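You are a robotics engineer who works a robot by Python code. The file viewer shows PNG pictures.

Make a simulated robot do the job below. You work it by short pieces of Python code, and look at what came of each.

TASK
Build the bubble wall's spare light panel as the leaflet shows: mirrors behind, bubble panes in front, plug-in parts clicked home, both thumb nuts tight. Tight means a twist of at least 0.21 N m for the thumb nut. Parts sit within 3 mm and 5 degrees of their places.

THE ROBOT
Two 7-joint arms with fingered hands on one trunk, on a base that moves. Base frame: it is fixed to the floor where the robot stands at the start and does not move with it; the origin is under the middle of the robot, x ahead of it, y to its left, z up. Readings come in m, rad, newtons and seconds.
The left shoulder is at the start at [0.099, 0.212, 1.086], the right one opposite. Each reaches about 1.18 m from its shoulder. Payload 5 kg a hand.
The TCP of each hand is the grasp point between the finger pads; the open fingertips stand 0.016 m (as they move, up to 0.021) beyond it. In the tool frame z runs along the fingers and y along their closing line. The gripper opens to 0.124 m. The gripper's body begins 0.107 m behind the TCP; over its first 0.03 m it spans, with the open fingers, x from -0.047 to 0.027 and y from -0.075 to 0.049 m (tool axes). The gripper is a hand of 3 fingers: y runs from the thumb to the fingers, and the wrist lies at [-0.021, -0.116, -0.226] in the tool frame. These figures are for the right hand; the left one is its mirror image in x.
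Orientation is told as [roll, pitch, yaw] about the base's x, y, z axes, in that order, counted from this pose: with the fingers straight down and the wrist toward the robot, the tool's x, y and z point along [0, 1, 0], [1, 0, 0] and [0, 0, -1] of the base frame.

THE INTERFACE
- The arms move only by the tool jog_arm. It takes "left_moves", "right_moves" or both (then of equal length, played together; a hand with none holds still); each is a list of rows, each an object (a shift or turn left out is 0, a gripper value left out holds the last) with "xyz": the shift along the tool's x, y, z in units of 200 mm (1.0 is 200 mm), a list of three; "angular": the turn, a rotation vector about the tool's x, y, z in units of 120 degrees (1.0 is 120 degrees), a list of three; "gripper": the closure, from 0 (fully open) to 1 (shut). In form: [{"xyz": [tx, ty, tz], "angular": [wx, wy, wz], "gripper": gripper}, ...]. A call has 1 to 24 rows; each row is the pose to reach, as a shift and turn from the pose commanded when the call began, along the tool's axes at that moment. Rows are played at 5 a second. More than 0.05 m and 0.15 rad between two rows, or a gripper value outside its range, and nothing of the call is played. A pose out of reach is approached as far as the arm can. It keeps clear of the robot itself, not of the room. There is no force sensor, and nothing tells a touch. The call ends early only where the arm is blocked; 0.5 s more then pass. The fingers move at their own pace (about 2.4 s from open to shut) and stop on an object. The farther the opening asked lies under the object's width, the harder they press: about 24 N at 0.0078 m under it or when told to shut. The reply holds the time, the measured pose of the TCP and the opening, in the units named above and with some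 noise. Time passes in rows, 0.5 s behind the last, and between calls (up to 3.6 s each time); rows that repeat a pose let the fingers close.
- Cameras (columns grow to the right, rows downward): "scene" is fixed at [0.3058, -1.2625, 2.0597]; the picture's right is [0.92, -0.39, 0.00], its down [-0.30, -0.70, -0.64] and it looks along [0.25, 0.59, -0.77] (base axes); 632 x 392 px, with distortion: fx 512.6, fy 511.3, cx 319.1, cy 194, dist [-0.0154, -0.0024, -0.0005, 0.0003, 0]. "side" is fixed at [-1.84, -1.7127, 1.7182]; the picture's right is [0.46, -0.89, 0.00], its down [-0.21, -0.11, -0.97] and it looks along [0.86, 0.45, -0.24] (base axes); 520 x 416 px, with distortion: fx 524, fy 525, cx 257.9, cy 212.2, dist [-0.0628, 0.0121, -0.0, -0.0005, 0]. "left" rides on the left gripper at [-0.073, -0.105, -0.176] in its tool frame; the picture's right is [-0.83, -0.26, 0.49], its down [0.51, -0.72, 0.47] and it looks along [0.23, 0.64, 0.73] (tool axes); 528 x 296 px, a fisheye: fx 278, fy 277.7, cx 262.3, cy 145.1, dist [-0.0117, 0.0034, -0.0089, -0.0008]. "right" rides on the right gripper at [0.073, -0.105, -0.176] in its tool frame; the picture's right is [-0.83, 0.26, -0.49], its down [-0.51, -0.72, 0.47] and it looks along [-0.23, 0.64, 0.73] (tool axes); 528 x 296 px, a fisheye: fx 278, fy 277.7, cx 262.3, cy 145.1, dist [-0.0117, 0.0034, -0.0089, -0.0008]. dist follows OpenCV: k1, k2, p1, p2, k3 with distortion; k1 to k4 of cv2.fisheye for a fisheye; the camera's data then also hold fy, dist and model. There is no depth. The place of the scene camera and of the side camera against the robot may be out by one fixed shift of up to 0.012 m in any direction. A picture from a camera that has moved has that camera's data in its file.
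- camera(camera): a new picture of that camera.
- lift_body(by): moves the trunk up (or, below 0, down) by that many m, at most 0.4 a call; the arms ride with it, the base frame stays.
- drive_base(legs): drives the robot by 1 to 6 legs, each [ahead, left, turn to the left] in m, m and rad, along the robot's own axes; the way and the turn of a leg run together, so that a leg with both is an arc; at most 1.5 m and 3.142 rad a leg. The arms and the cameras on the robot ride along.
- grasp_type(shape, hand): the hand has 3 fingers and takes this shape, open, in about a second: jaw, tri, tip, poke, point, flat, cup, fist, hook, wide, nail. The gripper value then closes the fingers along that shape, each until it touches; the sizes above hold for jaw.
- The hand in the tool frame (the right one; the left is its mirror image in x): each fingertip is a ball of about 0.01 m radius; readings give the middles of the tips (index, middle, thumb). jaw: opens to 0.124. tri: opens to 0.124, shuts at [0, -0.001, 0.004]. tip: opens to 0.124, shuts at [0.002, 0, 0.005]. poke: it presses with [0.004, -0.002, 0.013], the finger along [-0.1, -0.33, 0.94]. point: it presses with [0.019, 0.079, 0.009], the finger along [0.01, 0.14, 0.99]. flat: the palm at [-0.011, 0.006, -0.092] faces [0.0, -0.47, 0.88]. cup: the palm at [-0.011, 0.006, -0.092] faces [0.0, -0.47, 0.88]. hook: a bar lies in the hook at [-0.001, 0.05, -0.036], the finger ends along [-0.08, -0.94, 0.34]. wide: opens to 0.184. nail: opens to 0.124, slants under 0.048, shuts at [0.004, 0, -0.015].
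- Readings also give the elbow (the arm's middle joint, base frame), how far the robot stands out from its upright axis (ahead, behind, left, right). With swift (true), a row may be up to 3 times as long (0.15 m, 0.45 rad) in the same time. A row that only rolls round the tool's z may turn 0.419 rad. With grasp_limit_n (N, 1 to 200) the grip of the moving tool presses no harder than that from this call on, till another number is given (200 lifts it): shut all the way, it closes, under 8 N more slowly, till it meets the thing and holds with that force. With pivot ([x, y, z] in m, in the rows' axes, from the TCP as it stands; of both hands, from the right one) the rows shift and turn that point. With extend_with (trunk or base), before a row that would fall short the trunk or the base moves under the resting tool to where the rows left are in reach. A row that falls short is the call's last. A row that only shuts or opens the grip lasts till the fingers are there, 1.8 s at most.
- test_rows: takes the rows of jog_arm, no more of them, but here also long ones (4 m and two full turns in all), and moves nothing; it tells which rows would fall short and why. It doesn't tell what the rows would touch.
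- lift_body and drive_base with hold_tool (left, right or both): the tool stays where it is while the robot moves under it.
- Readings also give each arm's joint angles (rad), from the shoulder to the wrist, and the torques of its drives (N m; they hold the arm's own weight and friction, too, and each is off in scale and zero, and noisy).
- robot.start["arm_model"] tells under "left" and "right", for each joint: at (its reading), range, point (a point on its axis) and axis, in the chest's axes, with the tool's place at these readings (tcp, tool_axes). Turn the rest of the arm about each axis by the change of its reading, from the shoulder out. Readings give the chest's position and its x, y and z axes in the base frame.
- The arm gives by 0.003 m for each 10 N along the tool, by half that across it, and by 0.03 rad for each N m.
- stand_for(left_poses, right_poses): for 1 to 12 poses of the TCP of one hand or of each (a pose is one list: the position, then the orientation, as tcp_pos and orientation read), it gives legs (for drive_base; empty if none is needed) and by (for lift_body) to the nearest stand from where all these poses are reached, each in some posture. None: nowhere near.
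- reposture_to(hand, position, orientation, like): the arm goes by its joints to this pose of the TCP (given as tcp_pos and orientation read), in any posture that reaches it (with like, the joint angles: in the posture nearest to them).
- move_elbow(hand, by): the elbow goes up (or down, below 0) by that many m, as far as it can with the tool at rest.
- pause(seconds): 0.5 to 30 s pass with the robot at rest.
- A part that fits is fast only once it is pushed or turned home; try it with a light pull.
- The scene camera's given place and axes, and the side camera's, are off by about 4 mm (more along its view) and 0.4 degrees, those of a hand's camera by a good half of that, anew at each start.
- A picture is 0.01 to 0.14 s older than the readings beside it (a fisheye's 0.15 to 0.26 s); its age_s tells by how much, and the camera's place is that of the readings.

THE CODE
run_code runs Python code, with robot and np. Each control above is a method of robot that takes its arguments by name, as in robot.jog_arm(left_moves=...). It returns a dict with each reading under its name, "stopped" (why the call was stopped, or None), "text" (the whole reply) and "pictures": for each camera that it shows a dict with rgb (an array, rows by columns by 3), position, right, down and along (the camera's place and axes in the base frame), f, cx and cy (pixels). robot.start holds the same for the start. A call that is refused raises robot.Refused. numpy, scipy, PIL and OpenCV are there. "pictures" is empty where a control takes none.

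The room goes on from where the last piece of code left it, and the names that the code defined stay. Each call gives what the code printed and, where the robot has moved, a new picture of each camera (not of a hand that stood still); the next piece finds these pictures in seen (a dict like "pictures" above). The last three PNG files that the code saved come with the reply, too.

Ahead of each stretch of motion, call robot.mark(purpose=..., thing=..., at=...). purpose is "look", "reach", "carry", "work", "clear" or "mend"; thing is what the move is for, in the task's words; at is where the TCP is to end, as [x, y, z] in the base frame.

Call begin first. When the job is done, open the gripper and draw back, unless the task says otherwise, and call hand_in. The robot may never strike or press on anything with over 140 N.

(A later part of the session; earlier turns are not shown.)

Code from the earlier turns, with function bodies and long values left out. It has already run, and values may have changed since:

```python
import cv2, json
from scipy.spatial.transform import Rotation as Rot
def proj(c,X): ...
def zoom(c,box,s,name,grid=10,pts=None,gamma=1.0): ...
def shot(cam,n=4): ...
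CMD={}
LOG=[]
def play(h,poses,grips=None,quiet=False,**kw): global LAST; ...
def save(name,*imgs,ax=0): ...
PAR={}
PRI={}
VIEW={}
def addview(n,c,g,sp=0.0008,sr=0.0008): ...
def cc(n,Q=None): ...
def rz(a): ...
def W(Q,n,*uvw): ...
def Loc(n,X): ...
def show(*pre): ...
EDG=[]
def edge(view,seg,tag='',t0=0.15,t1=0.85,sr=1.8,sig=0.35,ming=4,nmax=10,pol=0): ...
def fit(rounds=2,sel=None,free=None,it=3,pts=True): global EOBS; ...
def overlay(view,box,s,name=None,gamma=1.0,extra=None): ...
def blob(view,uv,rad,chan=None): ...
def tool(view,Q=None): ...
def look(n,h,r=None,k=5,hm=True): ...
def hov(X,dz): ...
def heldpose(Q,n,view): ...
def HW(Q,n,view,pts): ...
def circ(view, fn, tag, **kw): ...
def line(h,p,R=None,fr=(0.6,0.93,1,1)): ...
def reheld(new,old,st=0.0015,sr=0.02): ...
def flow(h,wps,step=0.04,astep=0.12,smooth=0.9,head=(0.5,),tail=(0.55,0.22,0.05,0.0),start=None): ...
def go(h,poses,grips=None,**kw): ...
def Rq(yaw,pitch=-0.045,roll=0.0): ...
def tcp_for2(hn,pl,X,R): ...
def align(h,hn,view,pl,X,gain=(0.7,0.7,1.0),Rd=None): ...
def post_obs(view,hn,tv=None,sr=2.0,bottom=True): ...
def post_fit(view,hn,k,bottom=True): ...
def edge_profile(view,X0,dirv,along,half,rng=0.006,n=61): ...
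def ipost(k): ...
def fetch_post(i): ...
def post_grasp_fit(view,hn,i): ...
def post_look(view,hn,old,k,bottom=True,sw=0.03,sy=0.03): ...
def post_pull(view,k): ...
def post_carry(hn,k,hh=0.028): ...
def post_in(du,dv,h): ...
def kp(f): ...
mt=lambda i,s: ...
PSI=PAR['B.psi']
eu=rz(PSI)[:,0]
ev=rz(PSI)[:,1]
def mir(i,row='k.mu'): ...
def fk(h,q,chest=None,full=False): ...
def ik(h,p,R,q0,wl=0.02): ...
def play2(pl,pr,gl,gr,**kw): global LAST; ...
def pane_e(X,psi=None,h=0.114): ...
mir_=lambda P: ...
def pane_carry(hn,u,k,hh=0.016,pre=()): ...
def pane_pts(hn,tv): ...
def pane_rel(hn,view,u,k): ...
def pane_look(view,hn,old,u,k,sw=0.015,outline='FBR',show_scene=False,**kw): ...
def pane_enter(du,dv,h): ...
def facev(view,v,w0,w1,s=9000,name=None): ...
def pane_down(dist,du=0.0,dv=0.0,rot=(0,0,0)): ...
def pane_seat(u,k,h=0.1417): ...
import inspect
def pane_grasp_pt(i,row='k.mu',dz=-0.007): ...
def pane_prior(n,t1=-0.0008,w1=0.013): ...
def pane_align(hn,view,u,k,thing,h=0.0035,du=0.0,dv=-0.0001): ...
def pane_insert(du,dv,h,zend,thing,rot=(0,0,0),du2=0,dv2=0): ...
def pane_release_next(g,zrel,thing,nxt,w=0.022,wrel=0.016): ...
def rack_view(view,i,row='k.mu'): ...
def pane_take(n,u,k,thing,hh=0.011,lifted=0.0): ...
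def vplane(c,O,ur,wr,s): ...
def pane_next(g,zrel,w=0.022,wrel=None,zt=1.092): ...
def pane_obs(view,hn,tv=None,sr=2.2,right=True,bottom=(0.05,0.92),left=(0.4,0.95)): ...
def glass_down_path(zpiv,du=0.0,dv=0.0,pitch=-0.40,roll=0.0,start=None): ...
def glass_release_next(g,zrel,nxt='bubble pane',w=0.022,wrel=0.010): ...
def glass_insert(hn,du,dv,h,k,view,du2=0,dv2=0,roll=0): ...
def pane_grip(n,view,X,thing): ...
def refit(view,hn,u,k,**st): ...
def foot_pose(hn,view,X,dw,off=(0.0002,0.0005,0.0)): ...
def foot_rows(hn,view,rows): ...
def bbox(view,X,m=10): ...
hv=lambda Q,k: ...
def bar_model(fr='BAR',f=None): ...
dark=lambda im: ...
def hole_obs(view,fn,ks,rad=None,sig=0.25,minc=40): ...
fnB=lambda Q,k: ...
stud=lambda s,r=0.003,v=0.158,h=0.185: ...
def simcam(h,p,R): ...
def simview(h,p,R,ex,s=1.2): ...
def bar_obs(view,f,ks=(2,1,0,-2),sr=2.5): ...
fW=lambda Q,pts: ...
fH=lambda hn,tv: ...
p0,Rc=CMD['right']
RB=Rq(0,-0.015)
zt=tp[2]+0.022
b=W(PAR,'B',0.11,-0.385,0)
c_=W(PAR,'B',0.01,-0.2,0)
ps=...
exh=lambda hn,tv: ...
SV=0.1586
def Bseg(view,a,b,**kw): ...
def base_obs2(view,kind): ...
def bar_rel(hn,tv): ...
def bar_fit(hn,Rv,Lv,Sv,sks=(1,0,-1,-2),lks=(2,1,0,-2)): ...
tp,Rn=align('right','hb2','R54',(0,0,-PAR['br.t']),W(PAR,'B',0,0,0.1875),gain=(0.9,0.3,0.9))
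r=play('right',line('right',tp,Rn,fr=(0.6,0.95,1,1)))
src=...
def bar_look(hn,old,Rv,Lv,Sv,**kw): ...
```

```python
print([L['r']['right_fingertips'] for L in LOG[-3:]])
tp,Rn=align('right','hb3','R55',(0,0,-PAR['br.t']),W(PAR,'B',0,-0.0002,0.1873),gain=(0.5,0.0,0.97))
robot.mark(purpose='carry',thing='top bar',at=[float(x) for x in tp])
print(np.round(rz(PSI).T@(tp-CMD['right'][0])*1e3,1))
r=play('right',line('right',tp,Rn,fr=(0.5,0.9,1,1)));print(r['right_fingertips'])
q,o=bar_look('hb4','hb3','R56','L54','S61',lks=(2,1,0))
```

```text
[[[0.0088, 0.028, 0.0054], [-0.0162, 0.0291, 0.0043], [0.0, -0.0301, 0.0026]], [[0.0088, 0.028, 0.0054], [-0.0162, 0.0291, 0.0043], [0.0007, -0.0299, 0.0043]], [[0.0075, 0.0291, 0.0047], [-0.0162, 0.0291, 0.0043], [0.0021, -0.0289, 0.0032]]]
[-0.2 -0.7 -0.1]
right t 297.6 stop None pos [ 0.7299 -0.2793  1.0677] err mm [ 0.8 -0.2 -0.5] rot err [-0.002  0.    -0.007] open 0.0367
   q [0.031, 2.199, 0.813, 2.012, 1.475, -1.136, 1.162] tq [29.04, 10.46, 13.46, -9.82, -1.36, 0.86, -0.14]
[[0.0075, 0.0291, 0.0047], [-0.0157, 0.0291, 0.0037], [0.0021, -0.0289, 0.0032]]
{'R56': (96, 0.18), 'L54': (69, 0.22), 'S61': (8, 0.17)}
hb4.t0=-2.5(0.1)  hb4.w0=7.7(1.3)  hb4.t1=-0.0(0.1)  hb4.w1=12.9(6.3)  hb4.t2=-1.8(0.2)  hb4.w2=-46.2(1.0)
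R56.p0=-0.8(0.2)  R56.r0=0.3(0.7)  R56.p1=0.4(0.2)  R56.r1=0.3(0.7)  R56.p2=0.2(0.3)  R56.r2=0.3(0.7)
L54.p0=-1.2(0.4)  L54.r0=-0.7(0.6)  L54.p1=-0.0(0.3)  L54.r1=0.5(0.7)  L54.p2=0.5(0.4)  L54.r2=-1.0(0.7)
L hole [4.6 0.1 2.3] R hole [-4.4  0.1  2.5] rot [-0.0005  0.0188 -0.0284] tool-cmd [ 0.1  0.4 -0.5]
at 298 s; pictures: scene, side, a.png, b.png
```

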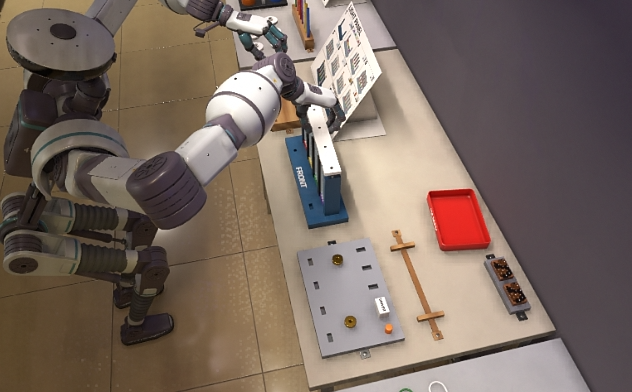

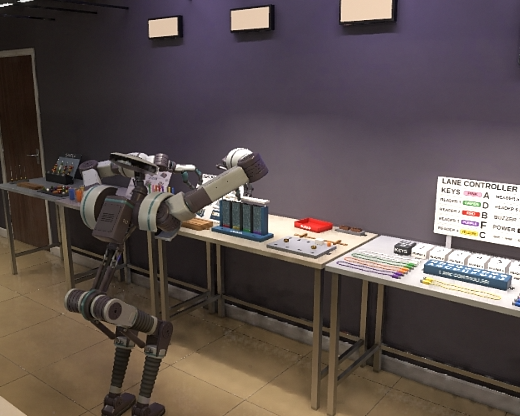

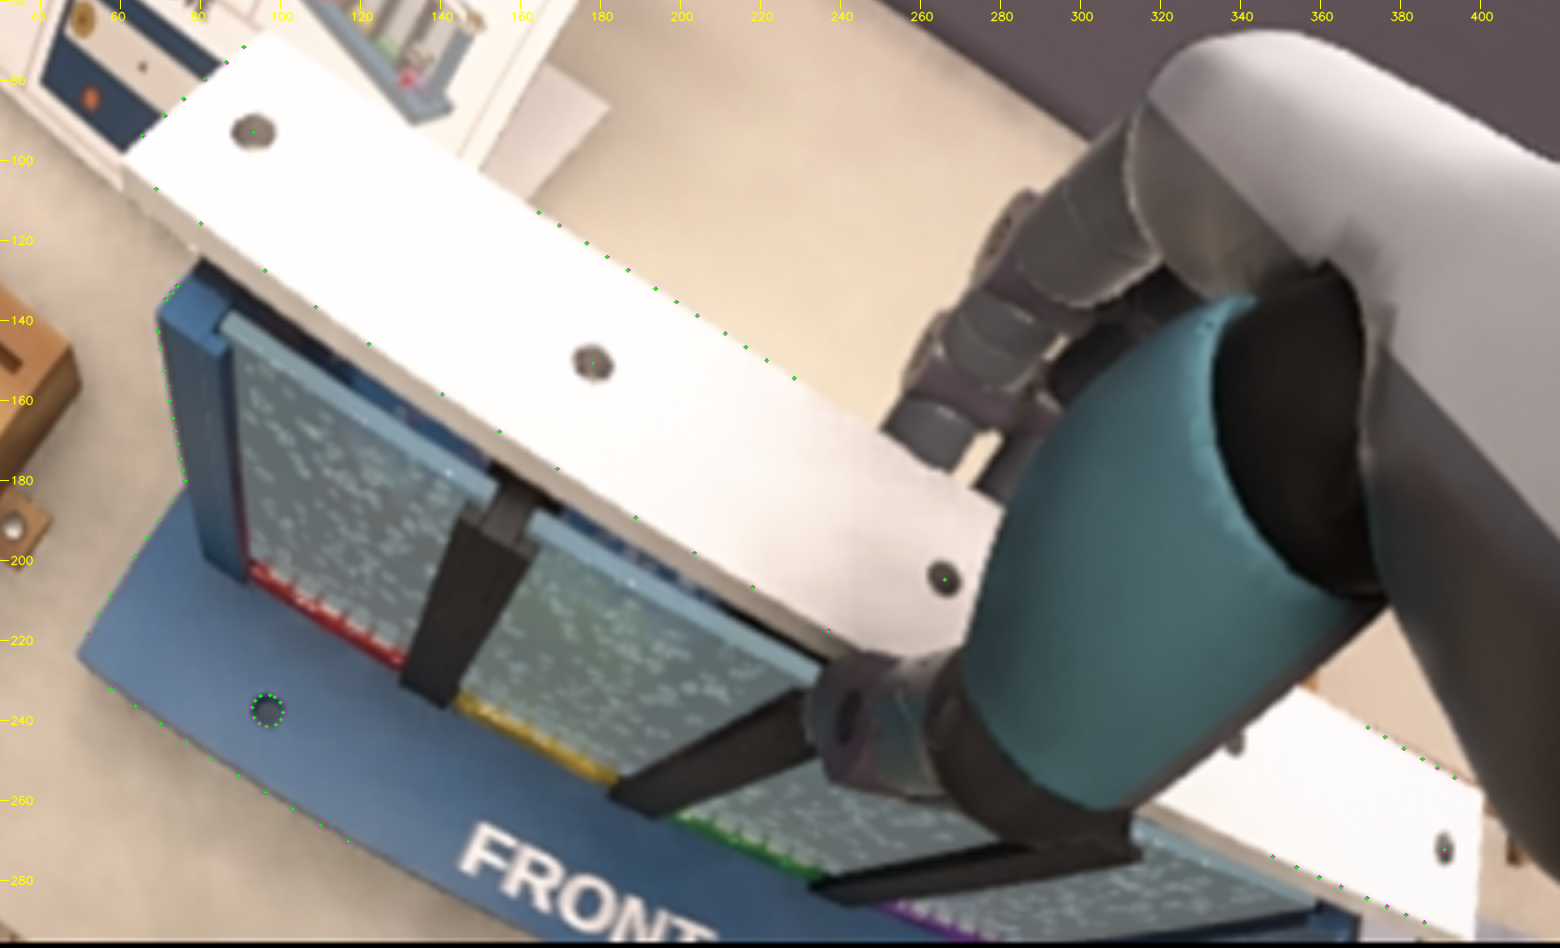

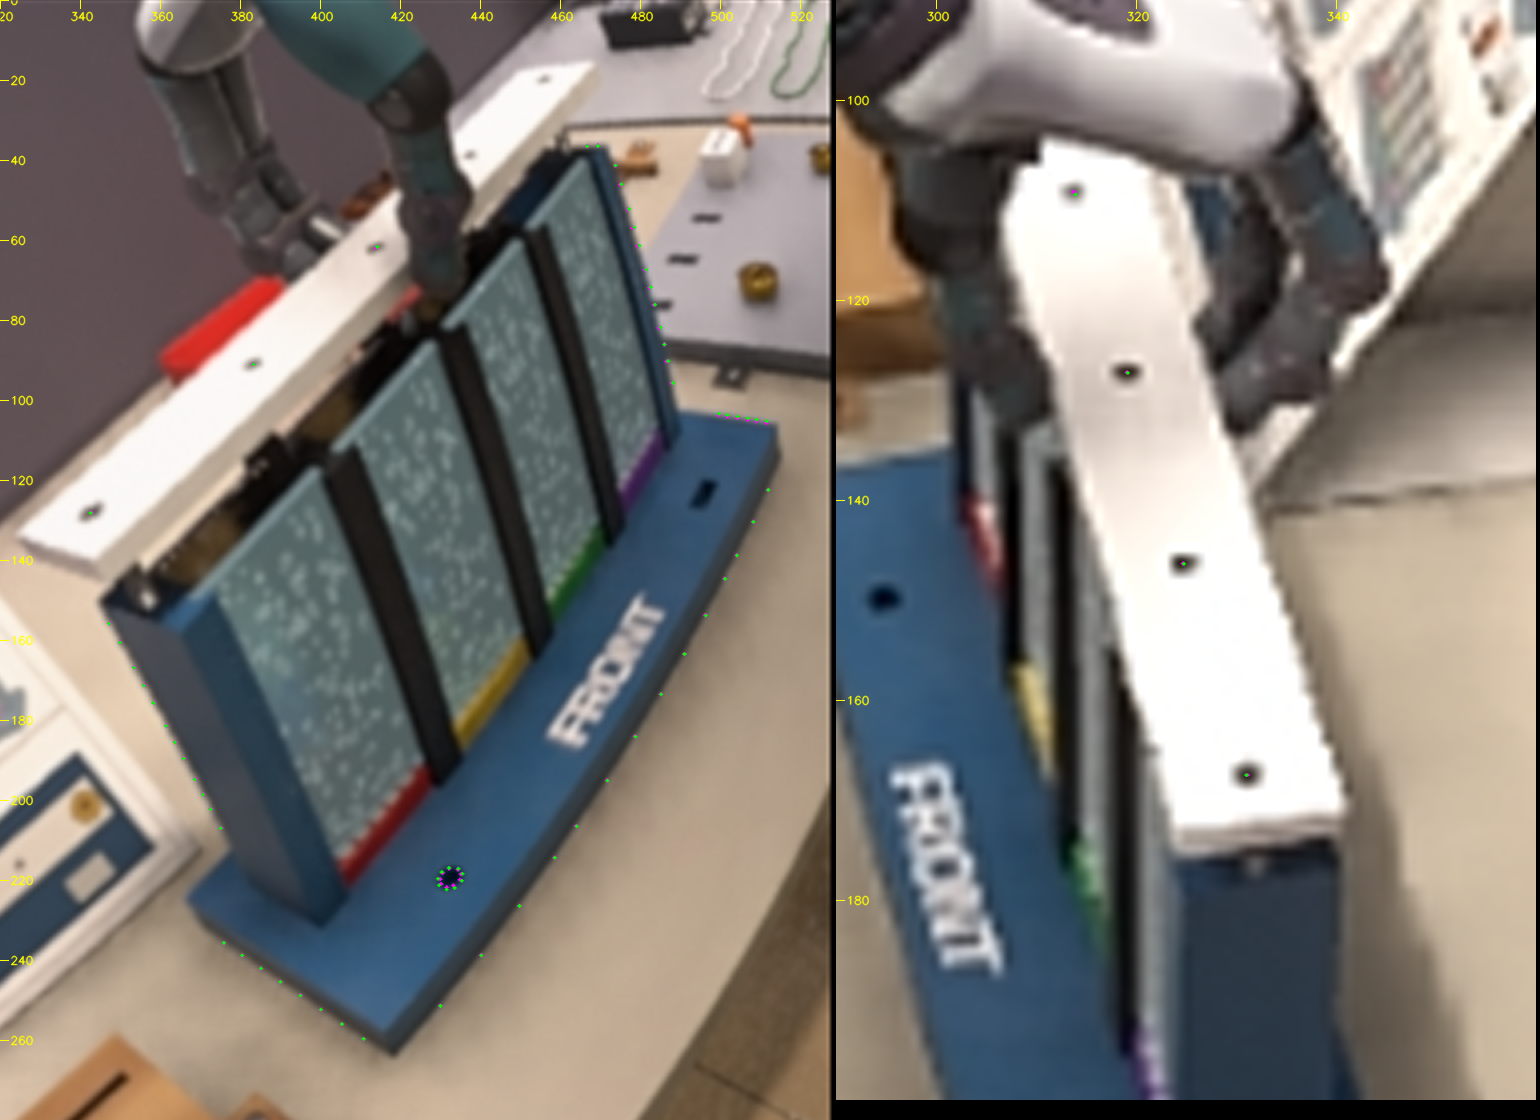

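```python
p0,Rc=CMD['right'];Rn=Rot.from_rotvec(rz(PSI)@np.array([-0.028,0,0.012])).as_matrix()@Rc
tp=p0+[0,0,0.0078]-0.001*eu
robot.mark(purpose='mend',thing='top bar',at=[float(x) for x in tp])
r=play('right',[(hov(p0,0.004),Rc)]+line('right',tp,Rn,fr=(0.8,1,1,1)));print(r['right_fingertips'])
q,o=bar_look('hb5','hb4','R57','L55','S62',lks=(2,1,0))
save('c.png',zoom(VIEW['L54'],(320,110,385,165),9,None,20),zoom(VIEW['L55'],(320,110,385,165),9,None,20),zoom(VIEW['L55'],(435,0,485,55),9,None,20),ax=1)
```

```text
right t 298.8 stop None pos [ 0.7272 -0.2789  1.0759] err mm [-0.9  0.1 -0.1] rot err [ 0.003 -0.001 -0.002] open 0.0362
   q [0.044, 2.208, 0.815, 2.009, 1.485, -1.15, 1.136] tq [29.83, 12.74, 14.17, -9.32, -1.67, 0.78, -0.1]
[[0.0075, 0.0291, 0.0047], [-0.0157, 0.0291, 0.0037], [0.0007, -0.0293, 0.0031]]
{'R57': (97, 0.13), 'L55': (69, 0.26), 'S62': (8, 0.2)}
hb5.t0=-2.7(0.1)  hb5.w0=7.9(1.3)  hb5.t1=0.2(0.1)  hb5.w1=14.2(6.2)  hb5.t2=-1.7(0.2)  hb5.w2=-27.7(1.0)
R57.p0=-0.3(0.3)  R57.r0=0.7(0.7)  R57.p1=1.1(0.2)  R57.r1=-0.0(0.7)  R57.p2=-0.0(0.3)  R57.r2=0.3(0.7)
L55.p0=-1.3(0.4)  L55.r0=-0.6(0.6)  L55.p1=0.1(0.3)  L55.r1=0.5(0.7)  L55.p2=0.5(0.4)  L55.r2=-1.0(0.7)
L hole [-2.8 -0.4  6.5] R hole [-0.9 -0.4 14. ] rot [-0.0238  0.0182  0.0058] tool-cmd [-1.1  0.6 -0.4]
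at 299 s; pictures: scene, right, side, a.png, b.png, c.png
```

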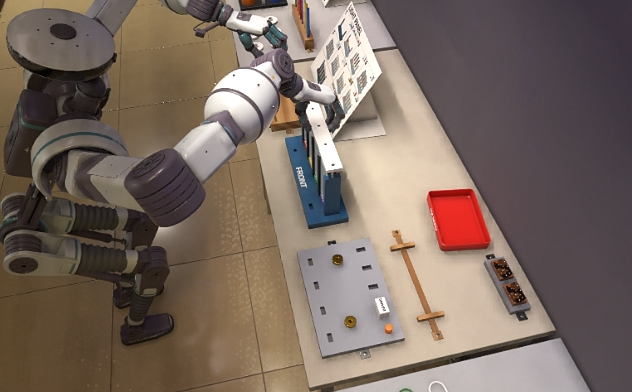

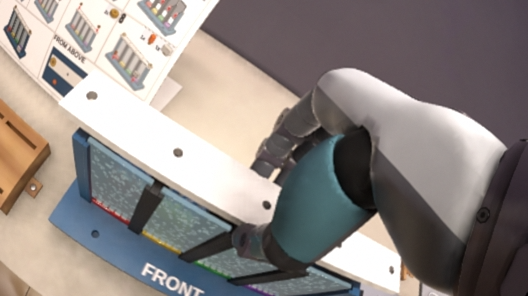

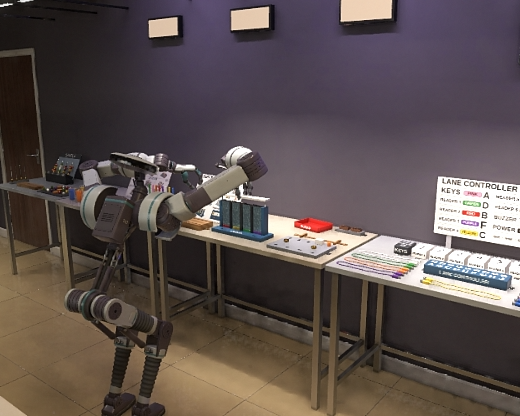

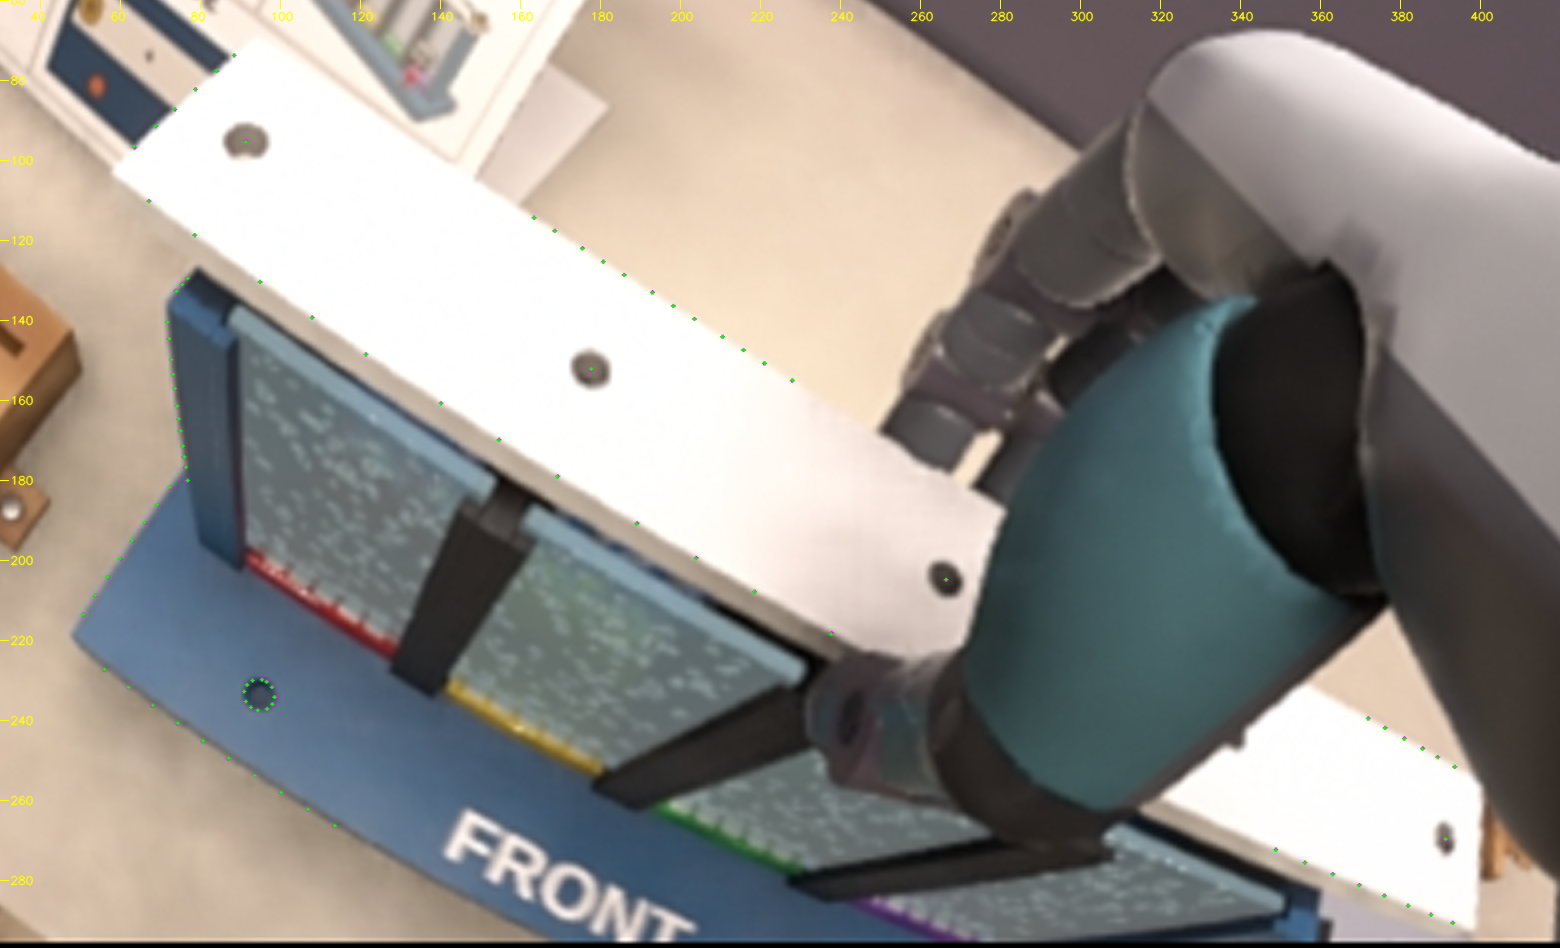

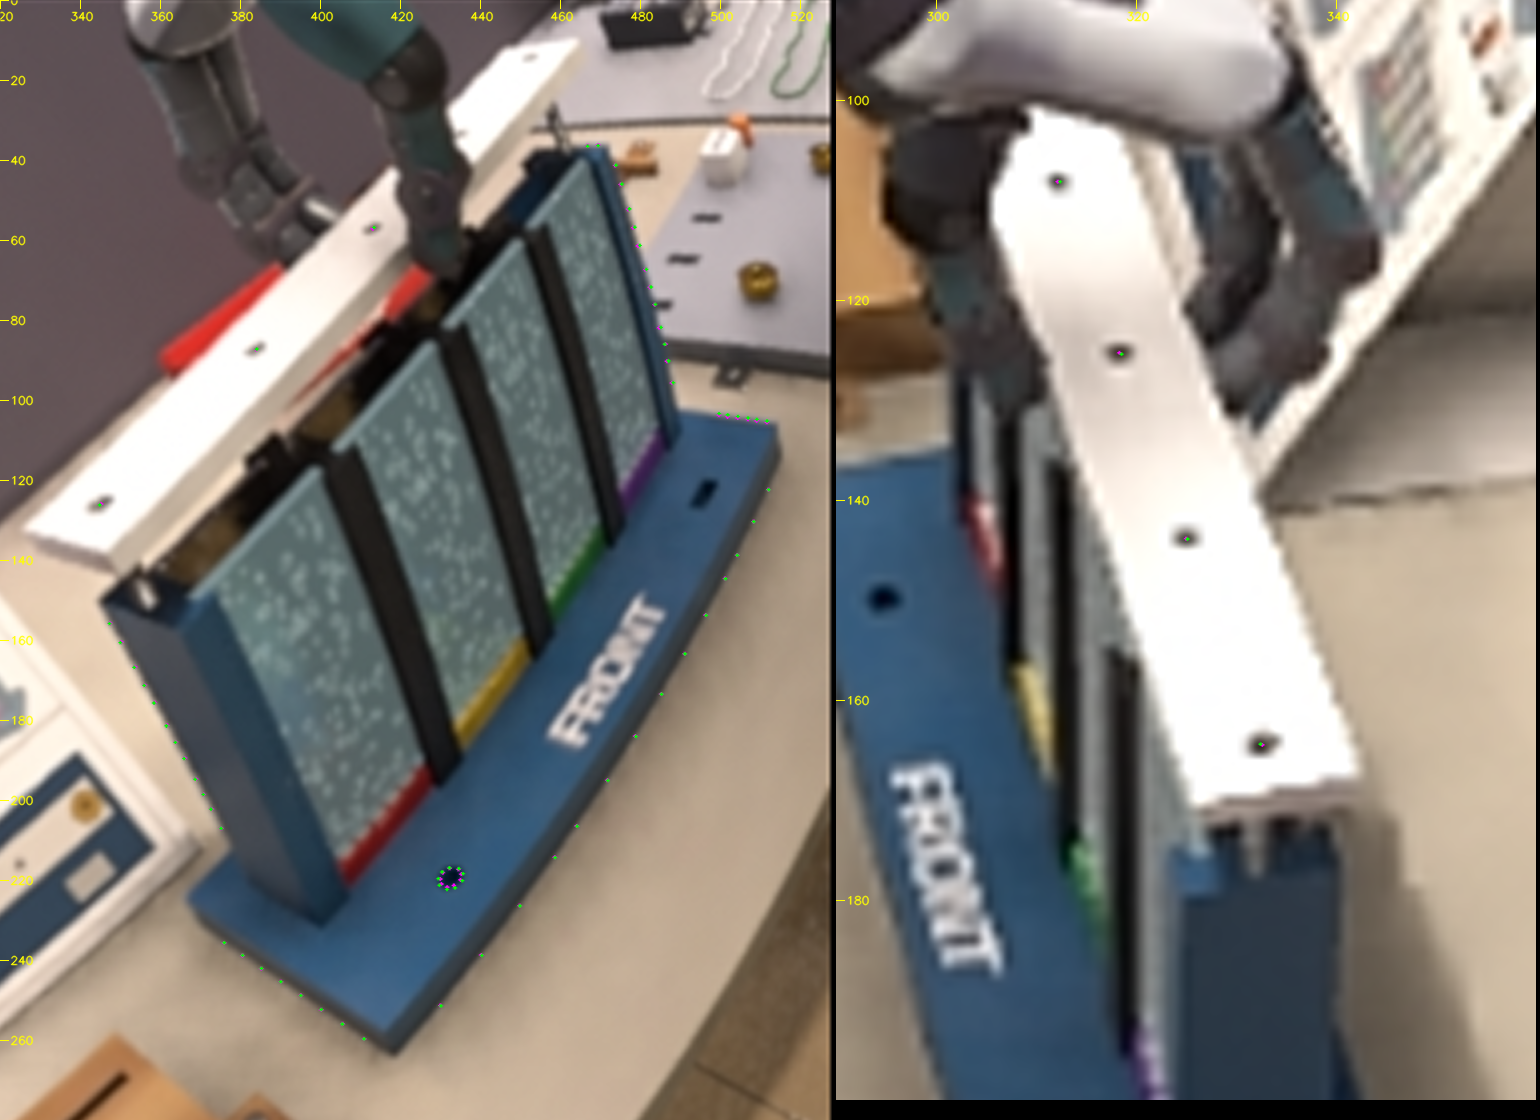

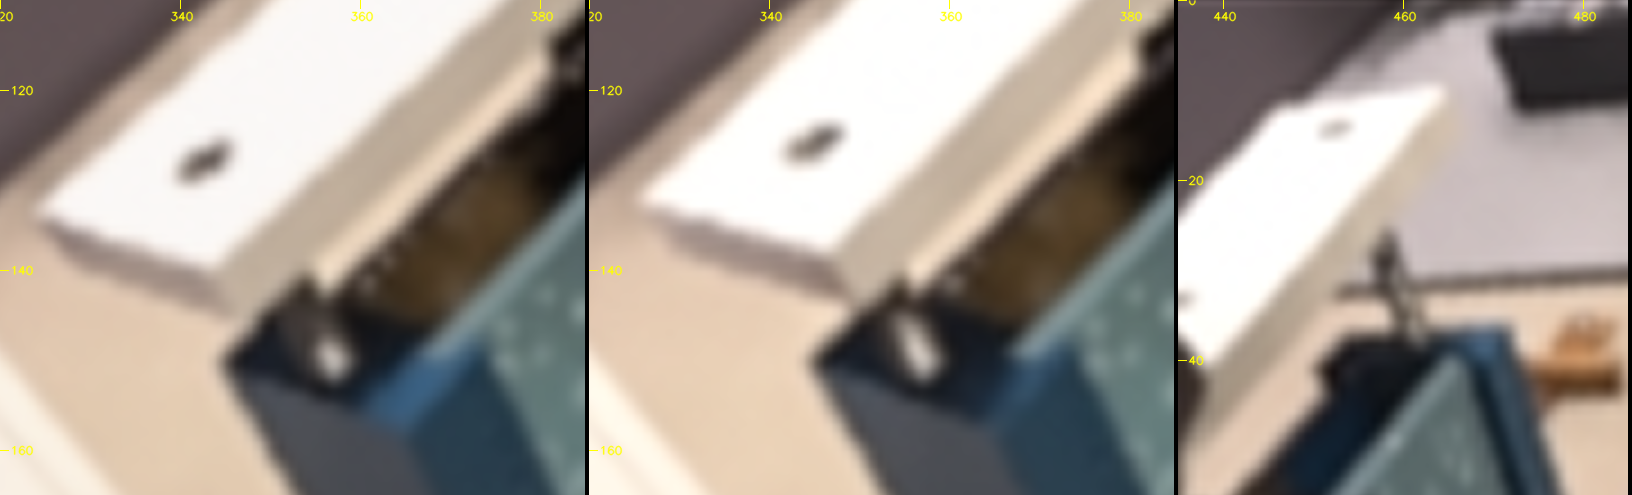

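```python
p0,Rc=CMD['right'];Rn=Rot.from_rotvec(rz(PSI)@np.array([-0.002,-0.005,-0.005])).as_matrix()@Rc
tp=p0+[0,0,-0.0015]+0.0015*eu+0.0003*ev
robot.mark(purpose='carry',thing='top bar',at=[float(x) for x in tp])
r=play('right',line('right',tp,Rn,fr=(0.6,0.95,1,1)));print(r['right_fingertips'])
q,o=bar_look('hb6','hb5','R58','L56','S63',lks=(2,1,0))
import os;os.remove('a.png');os.remove('b.png')
```

```text
right t 299.7 stop None pos [ 0.7296 -0.2792  1.0738] err mm [-0.  -0.3 -0.7] rot err [0.006 0.003 0.003] open 0.036
   q [0.04, 2.21, 0.815, 2.007, 1.484, -1.147, 1.136] tq [29.73, 10.75, 13.71, -10.51, -1.59, 0.79, -0.14]
[[0.0086, 0.028, 0.0054], [-0.0157, 0.0291, 0.0037], [-0.0005, -0.0287, 0.0038]]
skip R58 2 154.80093 [-4.4831  5.4755]
skip R58 1 181.443 [-0.9968  4.014 ]
skip R58 -2 156.67543 [-0.237  -4.1602]
{'R58': (90, 0.13), 'L56': (69, 0.24), 'S63': (8, 0.1)}
hb6.t0=-3.4(0.1)  hb6.w0=9.4(2.0)  hb6.t1=-0.4(0.2)  hb6.w1=9.2(6.5)  hb6.t2=-1.9(0.3)  hb6.w2=7.8(1.4)
R58.p0=-0.5(0.3)  R58.r0=0.7(0.7)  R58.p1=0.9(0.3)  R58.r1=-0.1(0.7)  R58.p2=0.3(0.3)  R58.r2=-0.0(0.7)
L56.p0=-0.9(0.4)  L56.r0=-0.7(0.6)  L56.p1=0.2(0.3)  L56.r1=0.4(0.7)  L56.p2=0.3(0.4)  L56.r2=-0.5(0.7)
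L hole [-6.8 -1.1  4.9] R hole [ 6.3 -0.8 11.8] rot [-0.0219  0.0143  0.041 ] tool-cmd [-0.6  0.3 -1. ]
at 300 s; pictures: scene, side
```

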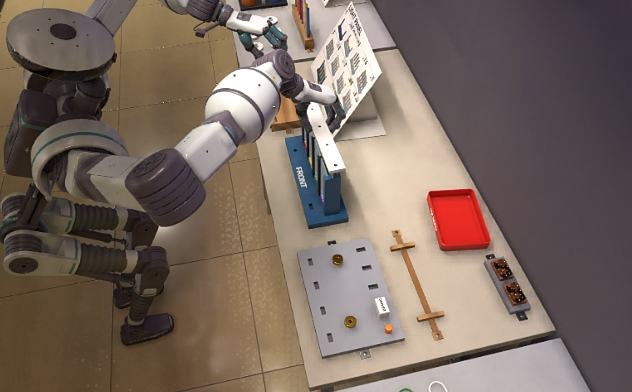

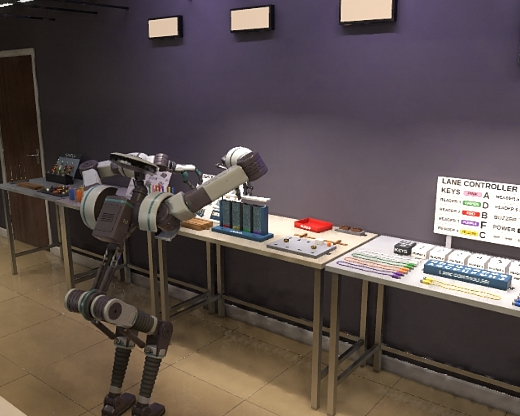

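```python
def track(c,uv0=(88,99)):
    VIEW['tmp']=dict(img=c['rgb'].astype(np.float32));g=dark(VIEW['tmp']['img'])
    x0,y0=int(uv0[0])-9,int(uv0[1])-10;sub=cv2.GaussianBlur(g,(0,0),2)[y0:y0+22,x0:x0+19];j,i=np.unravel_index(sub.argmax(),sub.shape)
    return blob('tmp',(x0+i,y0+j),6,dark)[0]
for v in['R53','R54','R55','R56','R57','R58']: print(v,np.round(track(VIEW[v]),2))
for i in range(3):
    rr=robot.camera(camera='right');print(rr.get('time'),np.round(track(rr['pictures']['right']),2))
for i in range(4):
    r=robot.pause(seconds=0.5);rr=robot.camera(camera='right');print(r['time'],np.round(track(rr['pictures']['right']),2),r['right_fingertips'],r['right_opening'])
LAST=r
```

```text
R53 [ 87.33 100.38]
R54 [87.2  99.45]
R55 [90.69 95.75]
R56 [93.13 92.91]
R57 [91.37 95.16]
R58 [ 86.69 100.86]
None [ 86.71 100.84]
None [ 86.71 100.85]
None [ 86.7  100.85]
300.2 [ 86.69 100.89] [[0.0086, 0.028, 0.0054], [-0.015, 0.0289, 0.0048], [0.0002, -0.0302, 0.0023]] 0.0358
300.7 [ 86.47 100.53] [[0.0086, 0.028, 0.0054], [-0.015, 0.0289, 0.0048], [0.0002, -0.0302, 0.0023]] 0.0358
301.2 [ 86.49 100.53] [[0.0086, 0.028, 0.0054], [-0.015, 0.0289, 0.0048], [0.0002, -0.0302, 0.0023]] 0.0358
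301.8 [ 86.47 100.54] [[0.0086, 0.028, 0.0054], [-0.015, 0.0289, 0.0048], [0.0002, -0.0302, 0.0023]] 0.0358
at 302 s; pictures: scene, side
```

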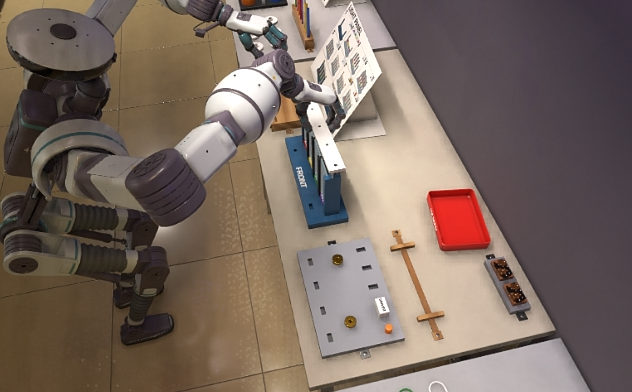

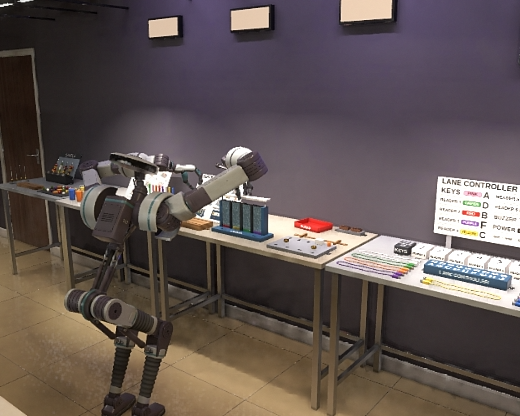

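```python
p0,Rc=CMD['right'];Rn=Rot.from_rotvec(rz(PSI)@np.array([-0.018,-0.003,-0.040])).as_matrix()@Rc
tp=p0+[0,0,0.0025]+0.0003*eu+0.0008*ev
robot.mark(purpose='carry',thing='top bar',at=[float(x) for x in tp])
r=play('right',line('right',tp,Rn,fr=(0.15,0.5,0.85,1,1,1)));print(r['right_fingertips'])
def bar_look(hn,old,Rv,Lv,Sv,**kw):
    look(Rv,'right',hm=False);look(Lv,'left',hm=False);addview(Sv,shot('scene',6),'scene');reheld(hn,old,0.001,0.015)
    d=track(VIEW[Rv])-proj(cc(Rv),HW(PAR,hn,Rv,[(0,PAR['br.e'],0)]))[0];dw=(d[1]-d[0])/9.6*0.035*0.95
    PAR[hn+'.w2']+=dw;PRI[hn+'.w2']=(PAR[hn+'.w2'],0.015)
    return bar_fit(hn,Rv,Lv,Sv,lks=(2,1,0),**kw)
q,o=bar_look('hb7','hb6','R59','L57','S64')
os.remove('a.png');os.remove('b.png')
```

```text
right t 303.0 stop None pos [ 0.7298 -0.2768  1.0768] err mm [-0.2  1.4 -0.2] rot err [0.005 0.001 0.002] open 0.036
   q [0.044, 2.238, 0.81, 2.004, 1.477, -1.171, 1.182] tq [30.33, 9.32, 14.37, -10.19, -1.6, 0.8, -0.13]
[[0.0071, 0.0284, 0.0057], [-0.015, 0.0289, 0.0048], [0.001, -0.0301, 0.0035]]
{'R59': (97, 0.17), 'L57': (69, 0.23), 'S64': (8, 0.11)}
hb7.t0=-2.8(0.1)  hb7.w0=16.0(1.3)  hb7.t1=-0.3(0.1)  hb7.w1=4.4(6.7)  hb7.t2=-1.6(0.2)  hb7.w2=-21.7(1.0)
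R59.p0=-0.2(0.3)  R59.r0=0.6(0.7)  R59.p1=0.3(0.2)  R59.r1=-0.1(0.7)  R59.p2=-0.0(0.3)  R59.r2=-0.0(0.7)
L57.p0=-1.2(0.4)  L57.r0=-0.9(0.6)  L57.p1=0.1(0.3)  L57.r1=0.5(0.7)  L57.p2=0.6(0.4)  L57.r2=-0.9(0.7)
L hole [4.7 1.9 6.2] R hole [-4.2  2.1 16.7] rot [-0.0331  0.0045 -0.0282] tool-cmd [-0.2  1.8 -0.2]
at 303 s; pictures: scene, right, side
```

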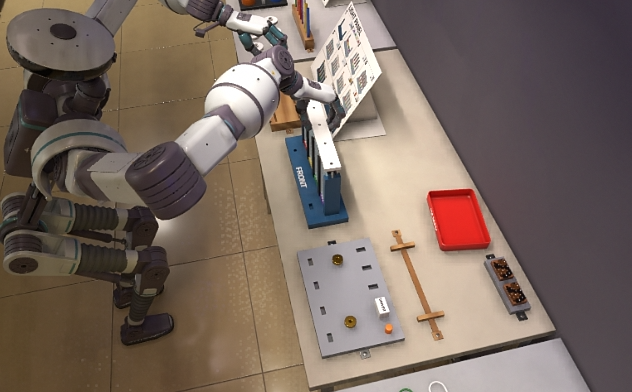

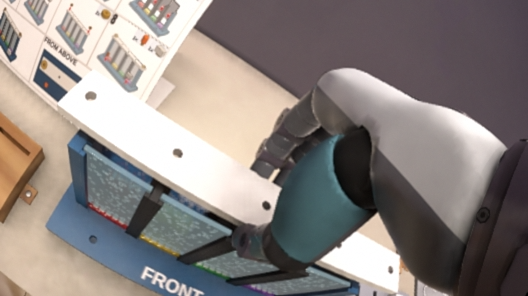

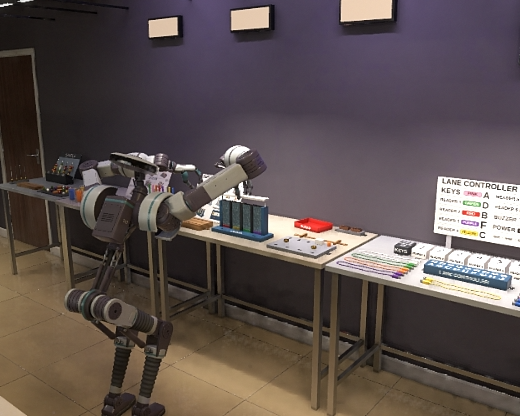

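```python
p0,Rc=CMD['right'];d=-0.0045*eu-0.001*ev
robot.mark(purpose='carry',thing='top bar',at=[float(x) for x in hov(p0+d,-0.0078)])
r=play('right',[(hov(p0+d*f,z),Rc) for f,z in((0.2,0),(0.6,-0.0005),(0.92,-0.0015),(1,-0.003),(1,-0.0055),(1,-0.0075),(1,-0.0078),(1,-0.0078))]);print(r['right_fingertips'])
q,o=bar_look('hb8','hb7','R60','L58','S65')
os.remove('b.png')
```

```text
right t 304.7 stop None pos [ 0.7252 -0.2776  1.0702] err mm [-0.2  0.8  1. ] rot err [0.006 0.003 0.001] open 0.0361
   q [0.045, 2.227, 0.803, 2.025, 1.463, -1.169, 1.197] tq [30.57, 11.03, 14.76, -9.7, -1.59, 0.6, -0.15]
[[0.0071, 0.0284, 0.0057], [-0.015, 0.0289, 0.0048], [0.0012, -0.0295, 0.0035]]
{'R60': (97, 0.15), 'L58': (69, 0.24), 'S65': (8, 0.24)}
hb8.t0=-3.0(0.1)  hb8.w0=33.0(1.4)  hb8.t1=-0.3(0.1)  hb8.w1=0.4(6.7)  hb8.t2=-1.5(0.2)  hb8.w2=-15.6(1.0)
R60.p0=-0.2(0.2)  R60.r0=0.3(0.7)  R60.p1=0.8(0.2)  R60.r1=0.2(0.7)  R60.p2=-0.0(0.3)  R60.r2=0.4(0.7)
L58.p0=-1.2(0.4)  L58.r0=-0.7(0.6)  L58.p1=0.1(0.3)  L58.r1=0.5(0.7)  L58.p2=0.5(0.4)  L58.r2=-0.9(0.7)
L hole [-1.   0.8  1.1] R hole [-8.3  0.8  6.1] rot [-0.0158  0.0019 -0.0231] tool-cmd [-0.6  1.8 -0.2]
at 305 s; pictures: scene, right, side, a.png
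```

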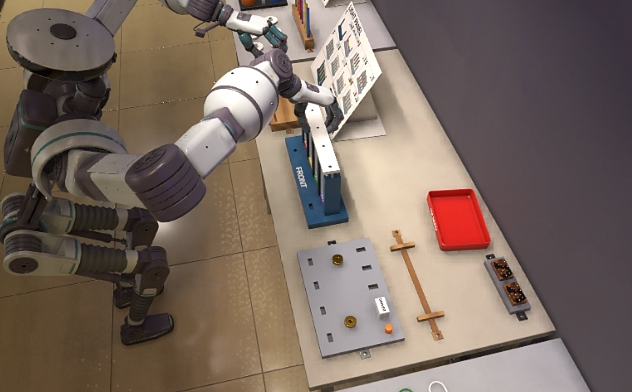

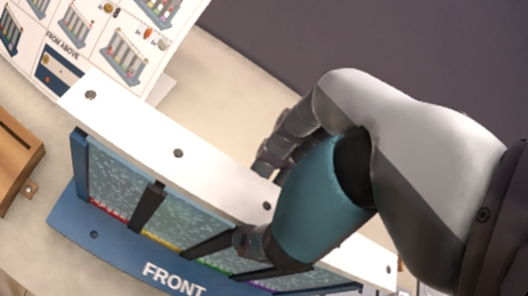

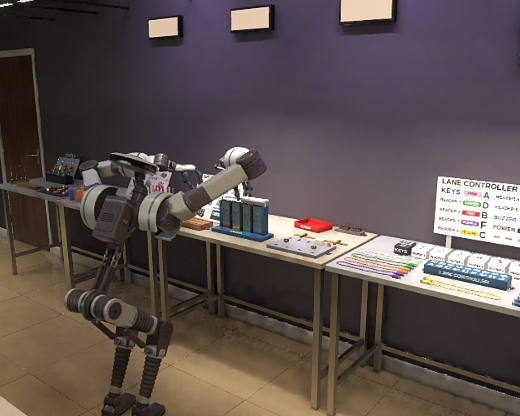

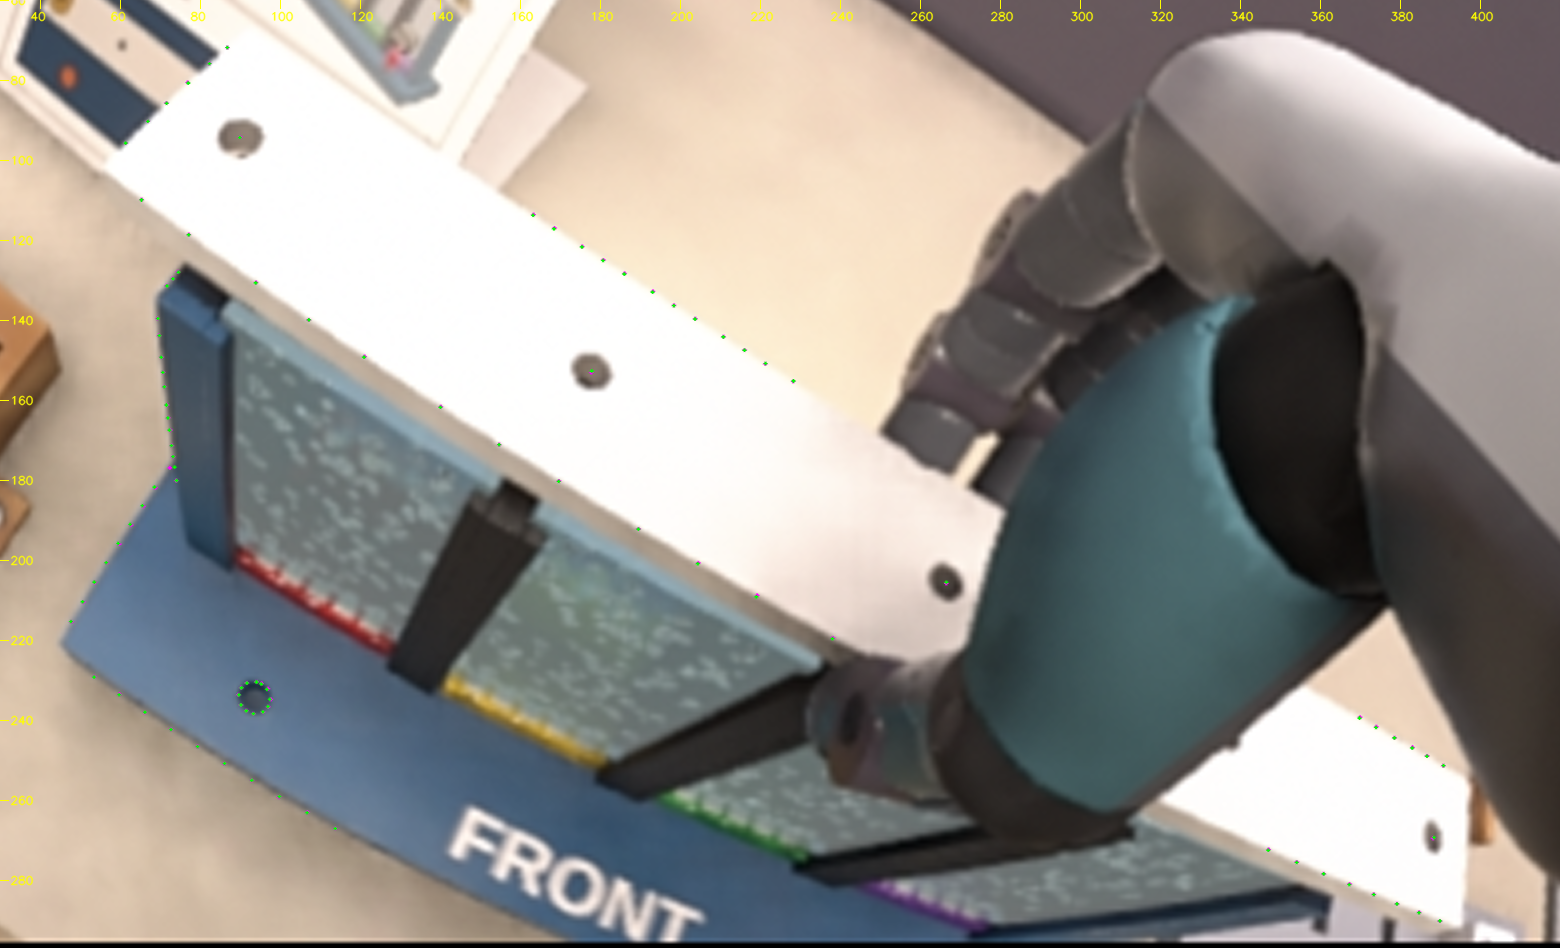

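```python
p0,Rc=CMD['right'];Rn=Rot.from_rotvec(rz(PSI)@np.array([-0.022,0,0])).as_matrix()@Rc
tp=p0+0.0022*eu-0.0011*ev+[0,0,-0.0005]
robot.mark(purpose='carry',thing='top bar',at=[float(x) for x in tp])
Rh=Rot.from_matrix([Rc,Rn]).mean().as_matrix()
r=play('right',[(p0+0.5*(tp-p0),Rc),(tp,Rc),(tp,Rh),(tp,Rn),(tp,Rn),(tp,Rn)]);print(r['right_fingertips'])
q,o=bar_look('hb9','hb8','R61','L59','S66')
os.remove('b.png');save('a.png',zoom(VIEW['R60'],(60,70,120,150),8,None,20),zoom(VIEW['R61'],(60,70,120,150),8,None,20),zoom(VIEW['L59'],(320,105,385,165),9,None,20),ax=1)
```

```text
right t 306.0 stop None pos [ 0.7258 -0.2775  1.0678] err mm [-1.6  2.4 -0.9] rot err [0.    0.003 0.004] open 0.0361
   q [0.045, 2.244, 0.796, 2.019, 1.457, -1.182, 1.19] tq [31.87, 11.23, 13.25, -10.66, -1.87, 0.83, 0.08]
[[0.0071, 0.0284, 0.0057], [-0.015, 0.0289, 0.0048], [0.0004, -0.0304, 0.0031]]
{'R61': (96, 0.23), 'L59': (69, 0.29), 'S66': (8, 0.23)}
hb9.t0=-3.2(0.1)  hb9.w0=18.0(1.4)  hb9.t1=-0.4(0.1)  hb9.w1=2.1(6.8)  hb9.t2=-1.4(0.2)  hb9.w2=-8.9(1.0)
R61.p0=0.2(0.2)  R61.r0=0.3(0.7)  R61.p1=-0.1(0.2)  R61.r1=-0.7(0.7)  R61.p2=0.5(0.3)  R61.r2=-0.9(0.7)
L59.p0=-1.3(0.4)  L59.r0=-0.7(0.6)  L59.p1=-0.1(0.3)  L59.r1=0.6(0.7)  L59.p2=0.2(0.4)  L59.r2=-0.9(0.7)
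L hole [-0.  -1.  -6.8] R hole [-5.  -0.5 12.2] rot [-0.0598  0.003  -0.0157] tool-cmd [-0.5  1.8 -0.6]
at 306 s; pictures: scene, side, a.png
```

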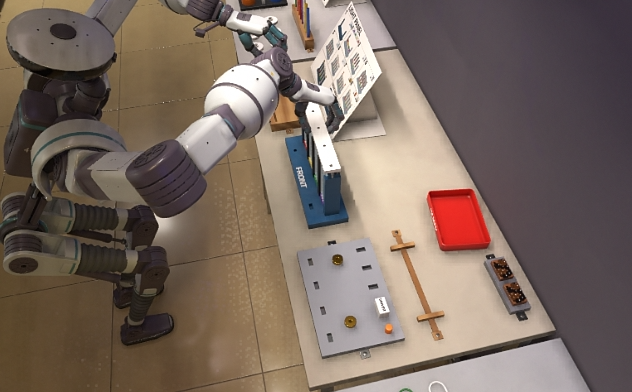

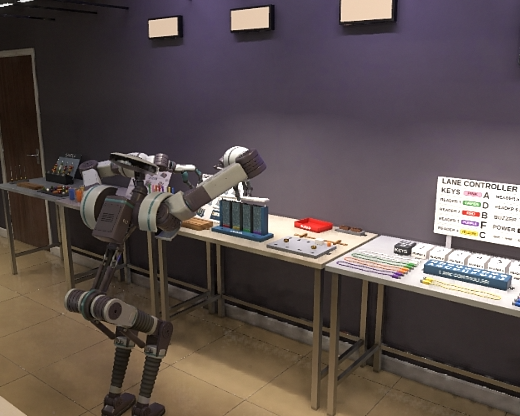

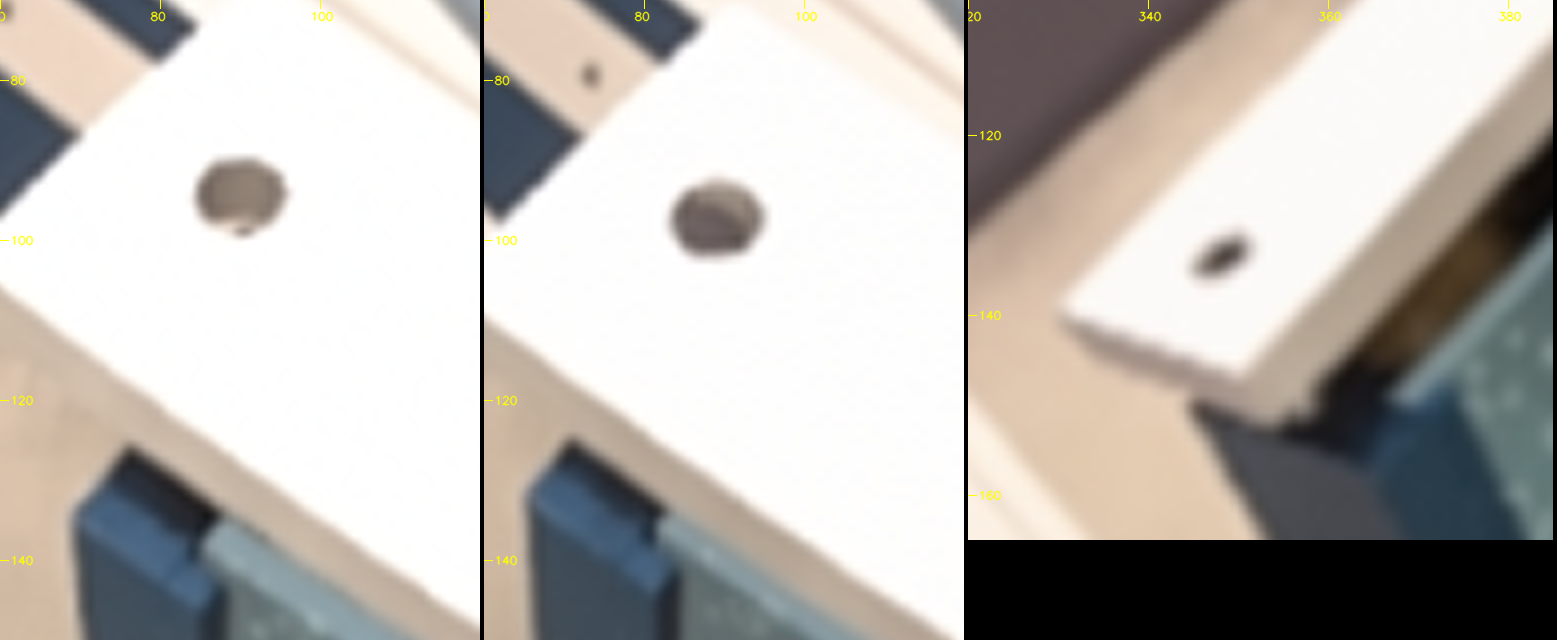

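```python
def bar_piv(hn,view,droll,dyaw,dv=0,dz=0,du=0):
    X=HW(PAR,hn,view,[(0,PAR['br.e'],-PAR['br.t'])])[0];p,_=tool(view);p0,Rc=CMD['right']
    dR=Rot.from_rotvec(rz(PSI)@np.array([droll,0,dyaw])).as_matrix()
    return p0+(dR@(p-X)-(p-X))+dv*ev+du*eu+[0,0,dz],dR@Rc
tp,Rn=bar_piv('hb9','R61',0.022,0.0157,dv=0.0008,dz=0.0)
robot.mark(purpose='carry',thing='top bar',at=[float(x) for x in tp])
r=play('right',line('right',tp,Rn,fr=(0.3,0.75,1,1,1)));print(r['right_fingertips'])
q,o=bar_look('hb10','hb9','R62','L60','S67')
os.remove('a.png')
```

```text
right t 307.1 stop None pos [ 0.7297 -0.2808  1.067 ] err mm [-0.2 -1.   1.7] rot err [ 0.    -0.001 -0.001] open 0.0361
   q [0.038, 2.231, 0.798, 2.018, 1.452, -1.157, 1.185] tq [31.15, 9.44, 14.47, -10.05, -1.66, 0.79, 0.0]
[[0.0071, 0.0284, 0.0057], [-0.015, 0.0289, 0.0048], [0.0004, -0.0304, 0.0031]]
{'R62': (97, 0.17), 'L60': (69, 0.34), 'S67': (8, 0.11)}
hb10.t0=-3.1(0.1)  hb10.w0=16.7(1.4)  hb10.t1=-0.4(0.1)  hb10.w1=-4.2(6.9)  hb10.t2=-1.3(0.2)  hb10.w2=-4.1(1.0)
R62.p0=0.0(0.2)  R62.r0=-0.3(0.7)  R62.p1=0.5(0.2)  R62.r1=0.1(0.7)  R62.p2=-0.6(0.3)  R62.r2=-0.0(0.7)
L60.p0=-1.6(0.4)  L60.r0=-0.4(0.6)  L60.p1=-0.2(0.3)  L60.r1=0.4(0.7)  L60.p2=0.6(0.4)  L60.r2=-1.1(0.7)
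L hole [ 0.6 -1.4 -6. ] R hole [ 0.7 -1.3  6.1] rot [-0.0382 -0.0068  0.0003] tool-cmd [-0.2  0.5  0.3]
at 307 s; pictures: scene, right, side, b.png
```

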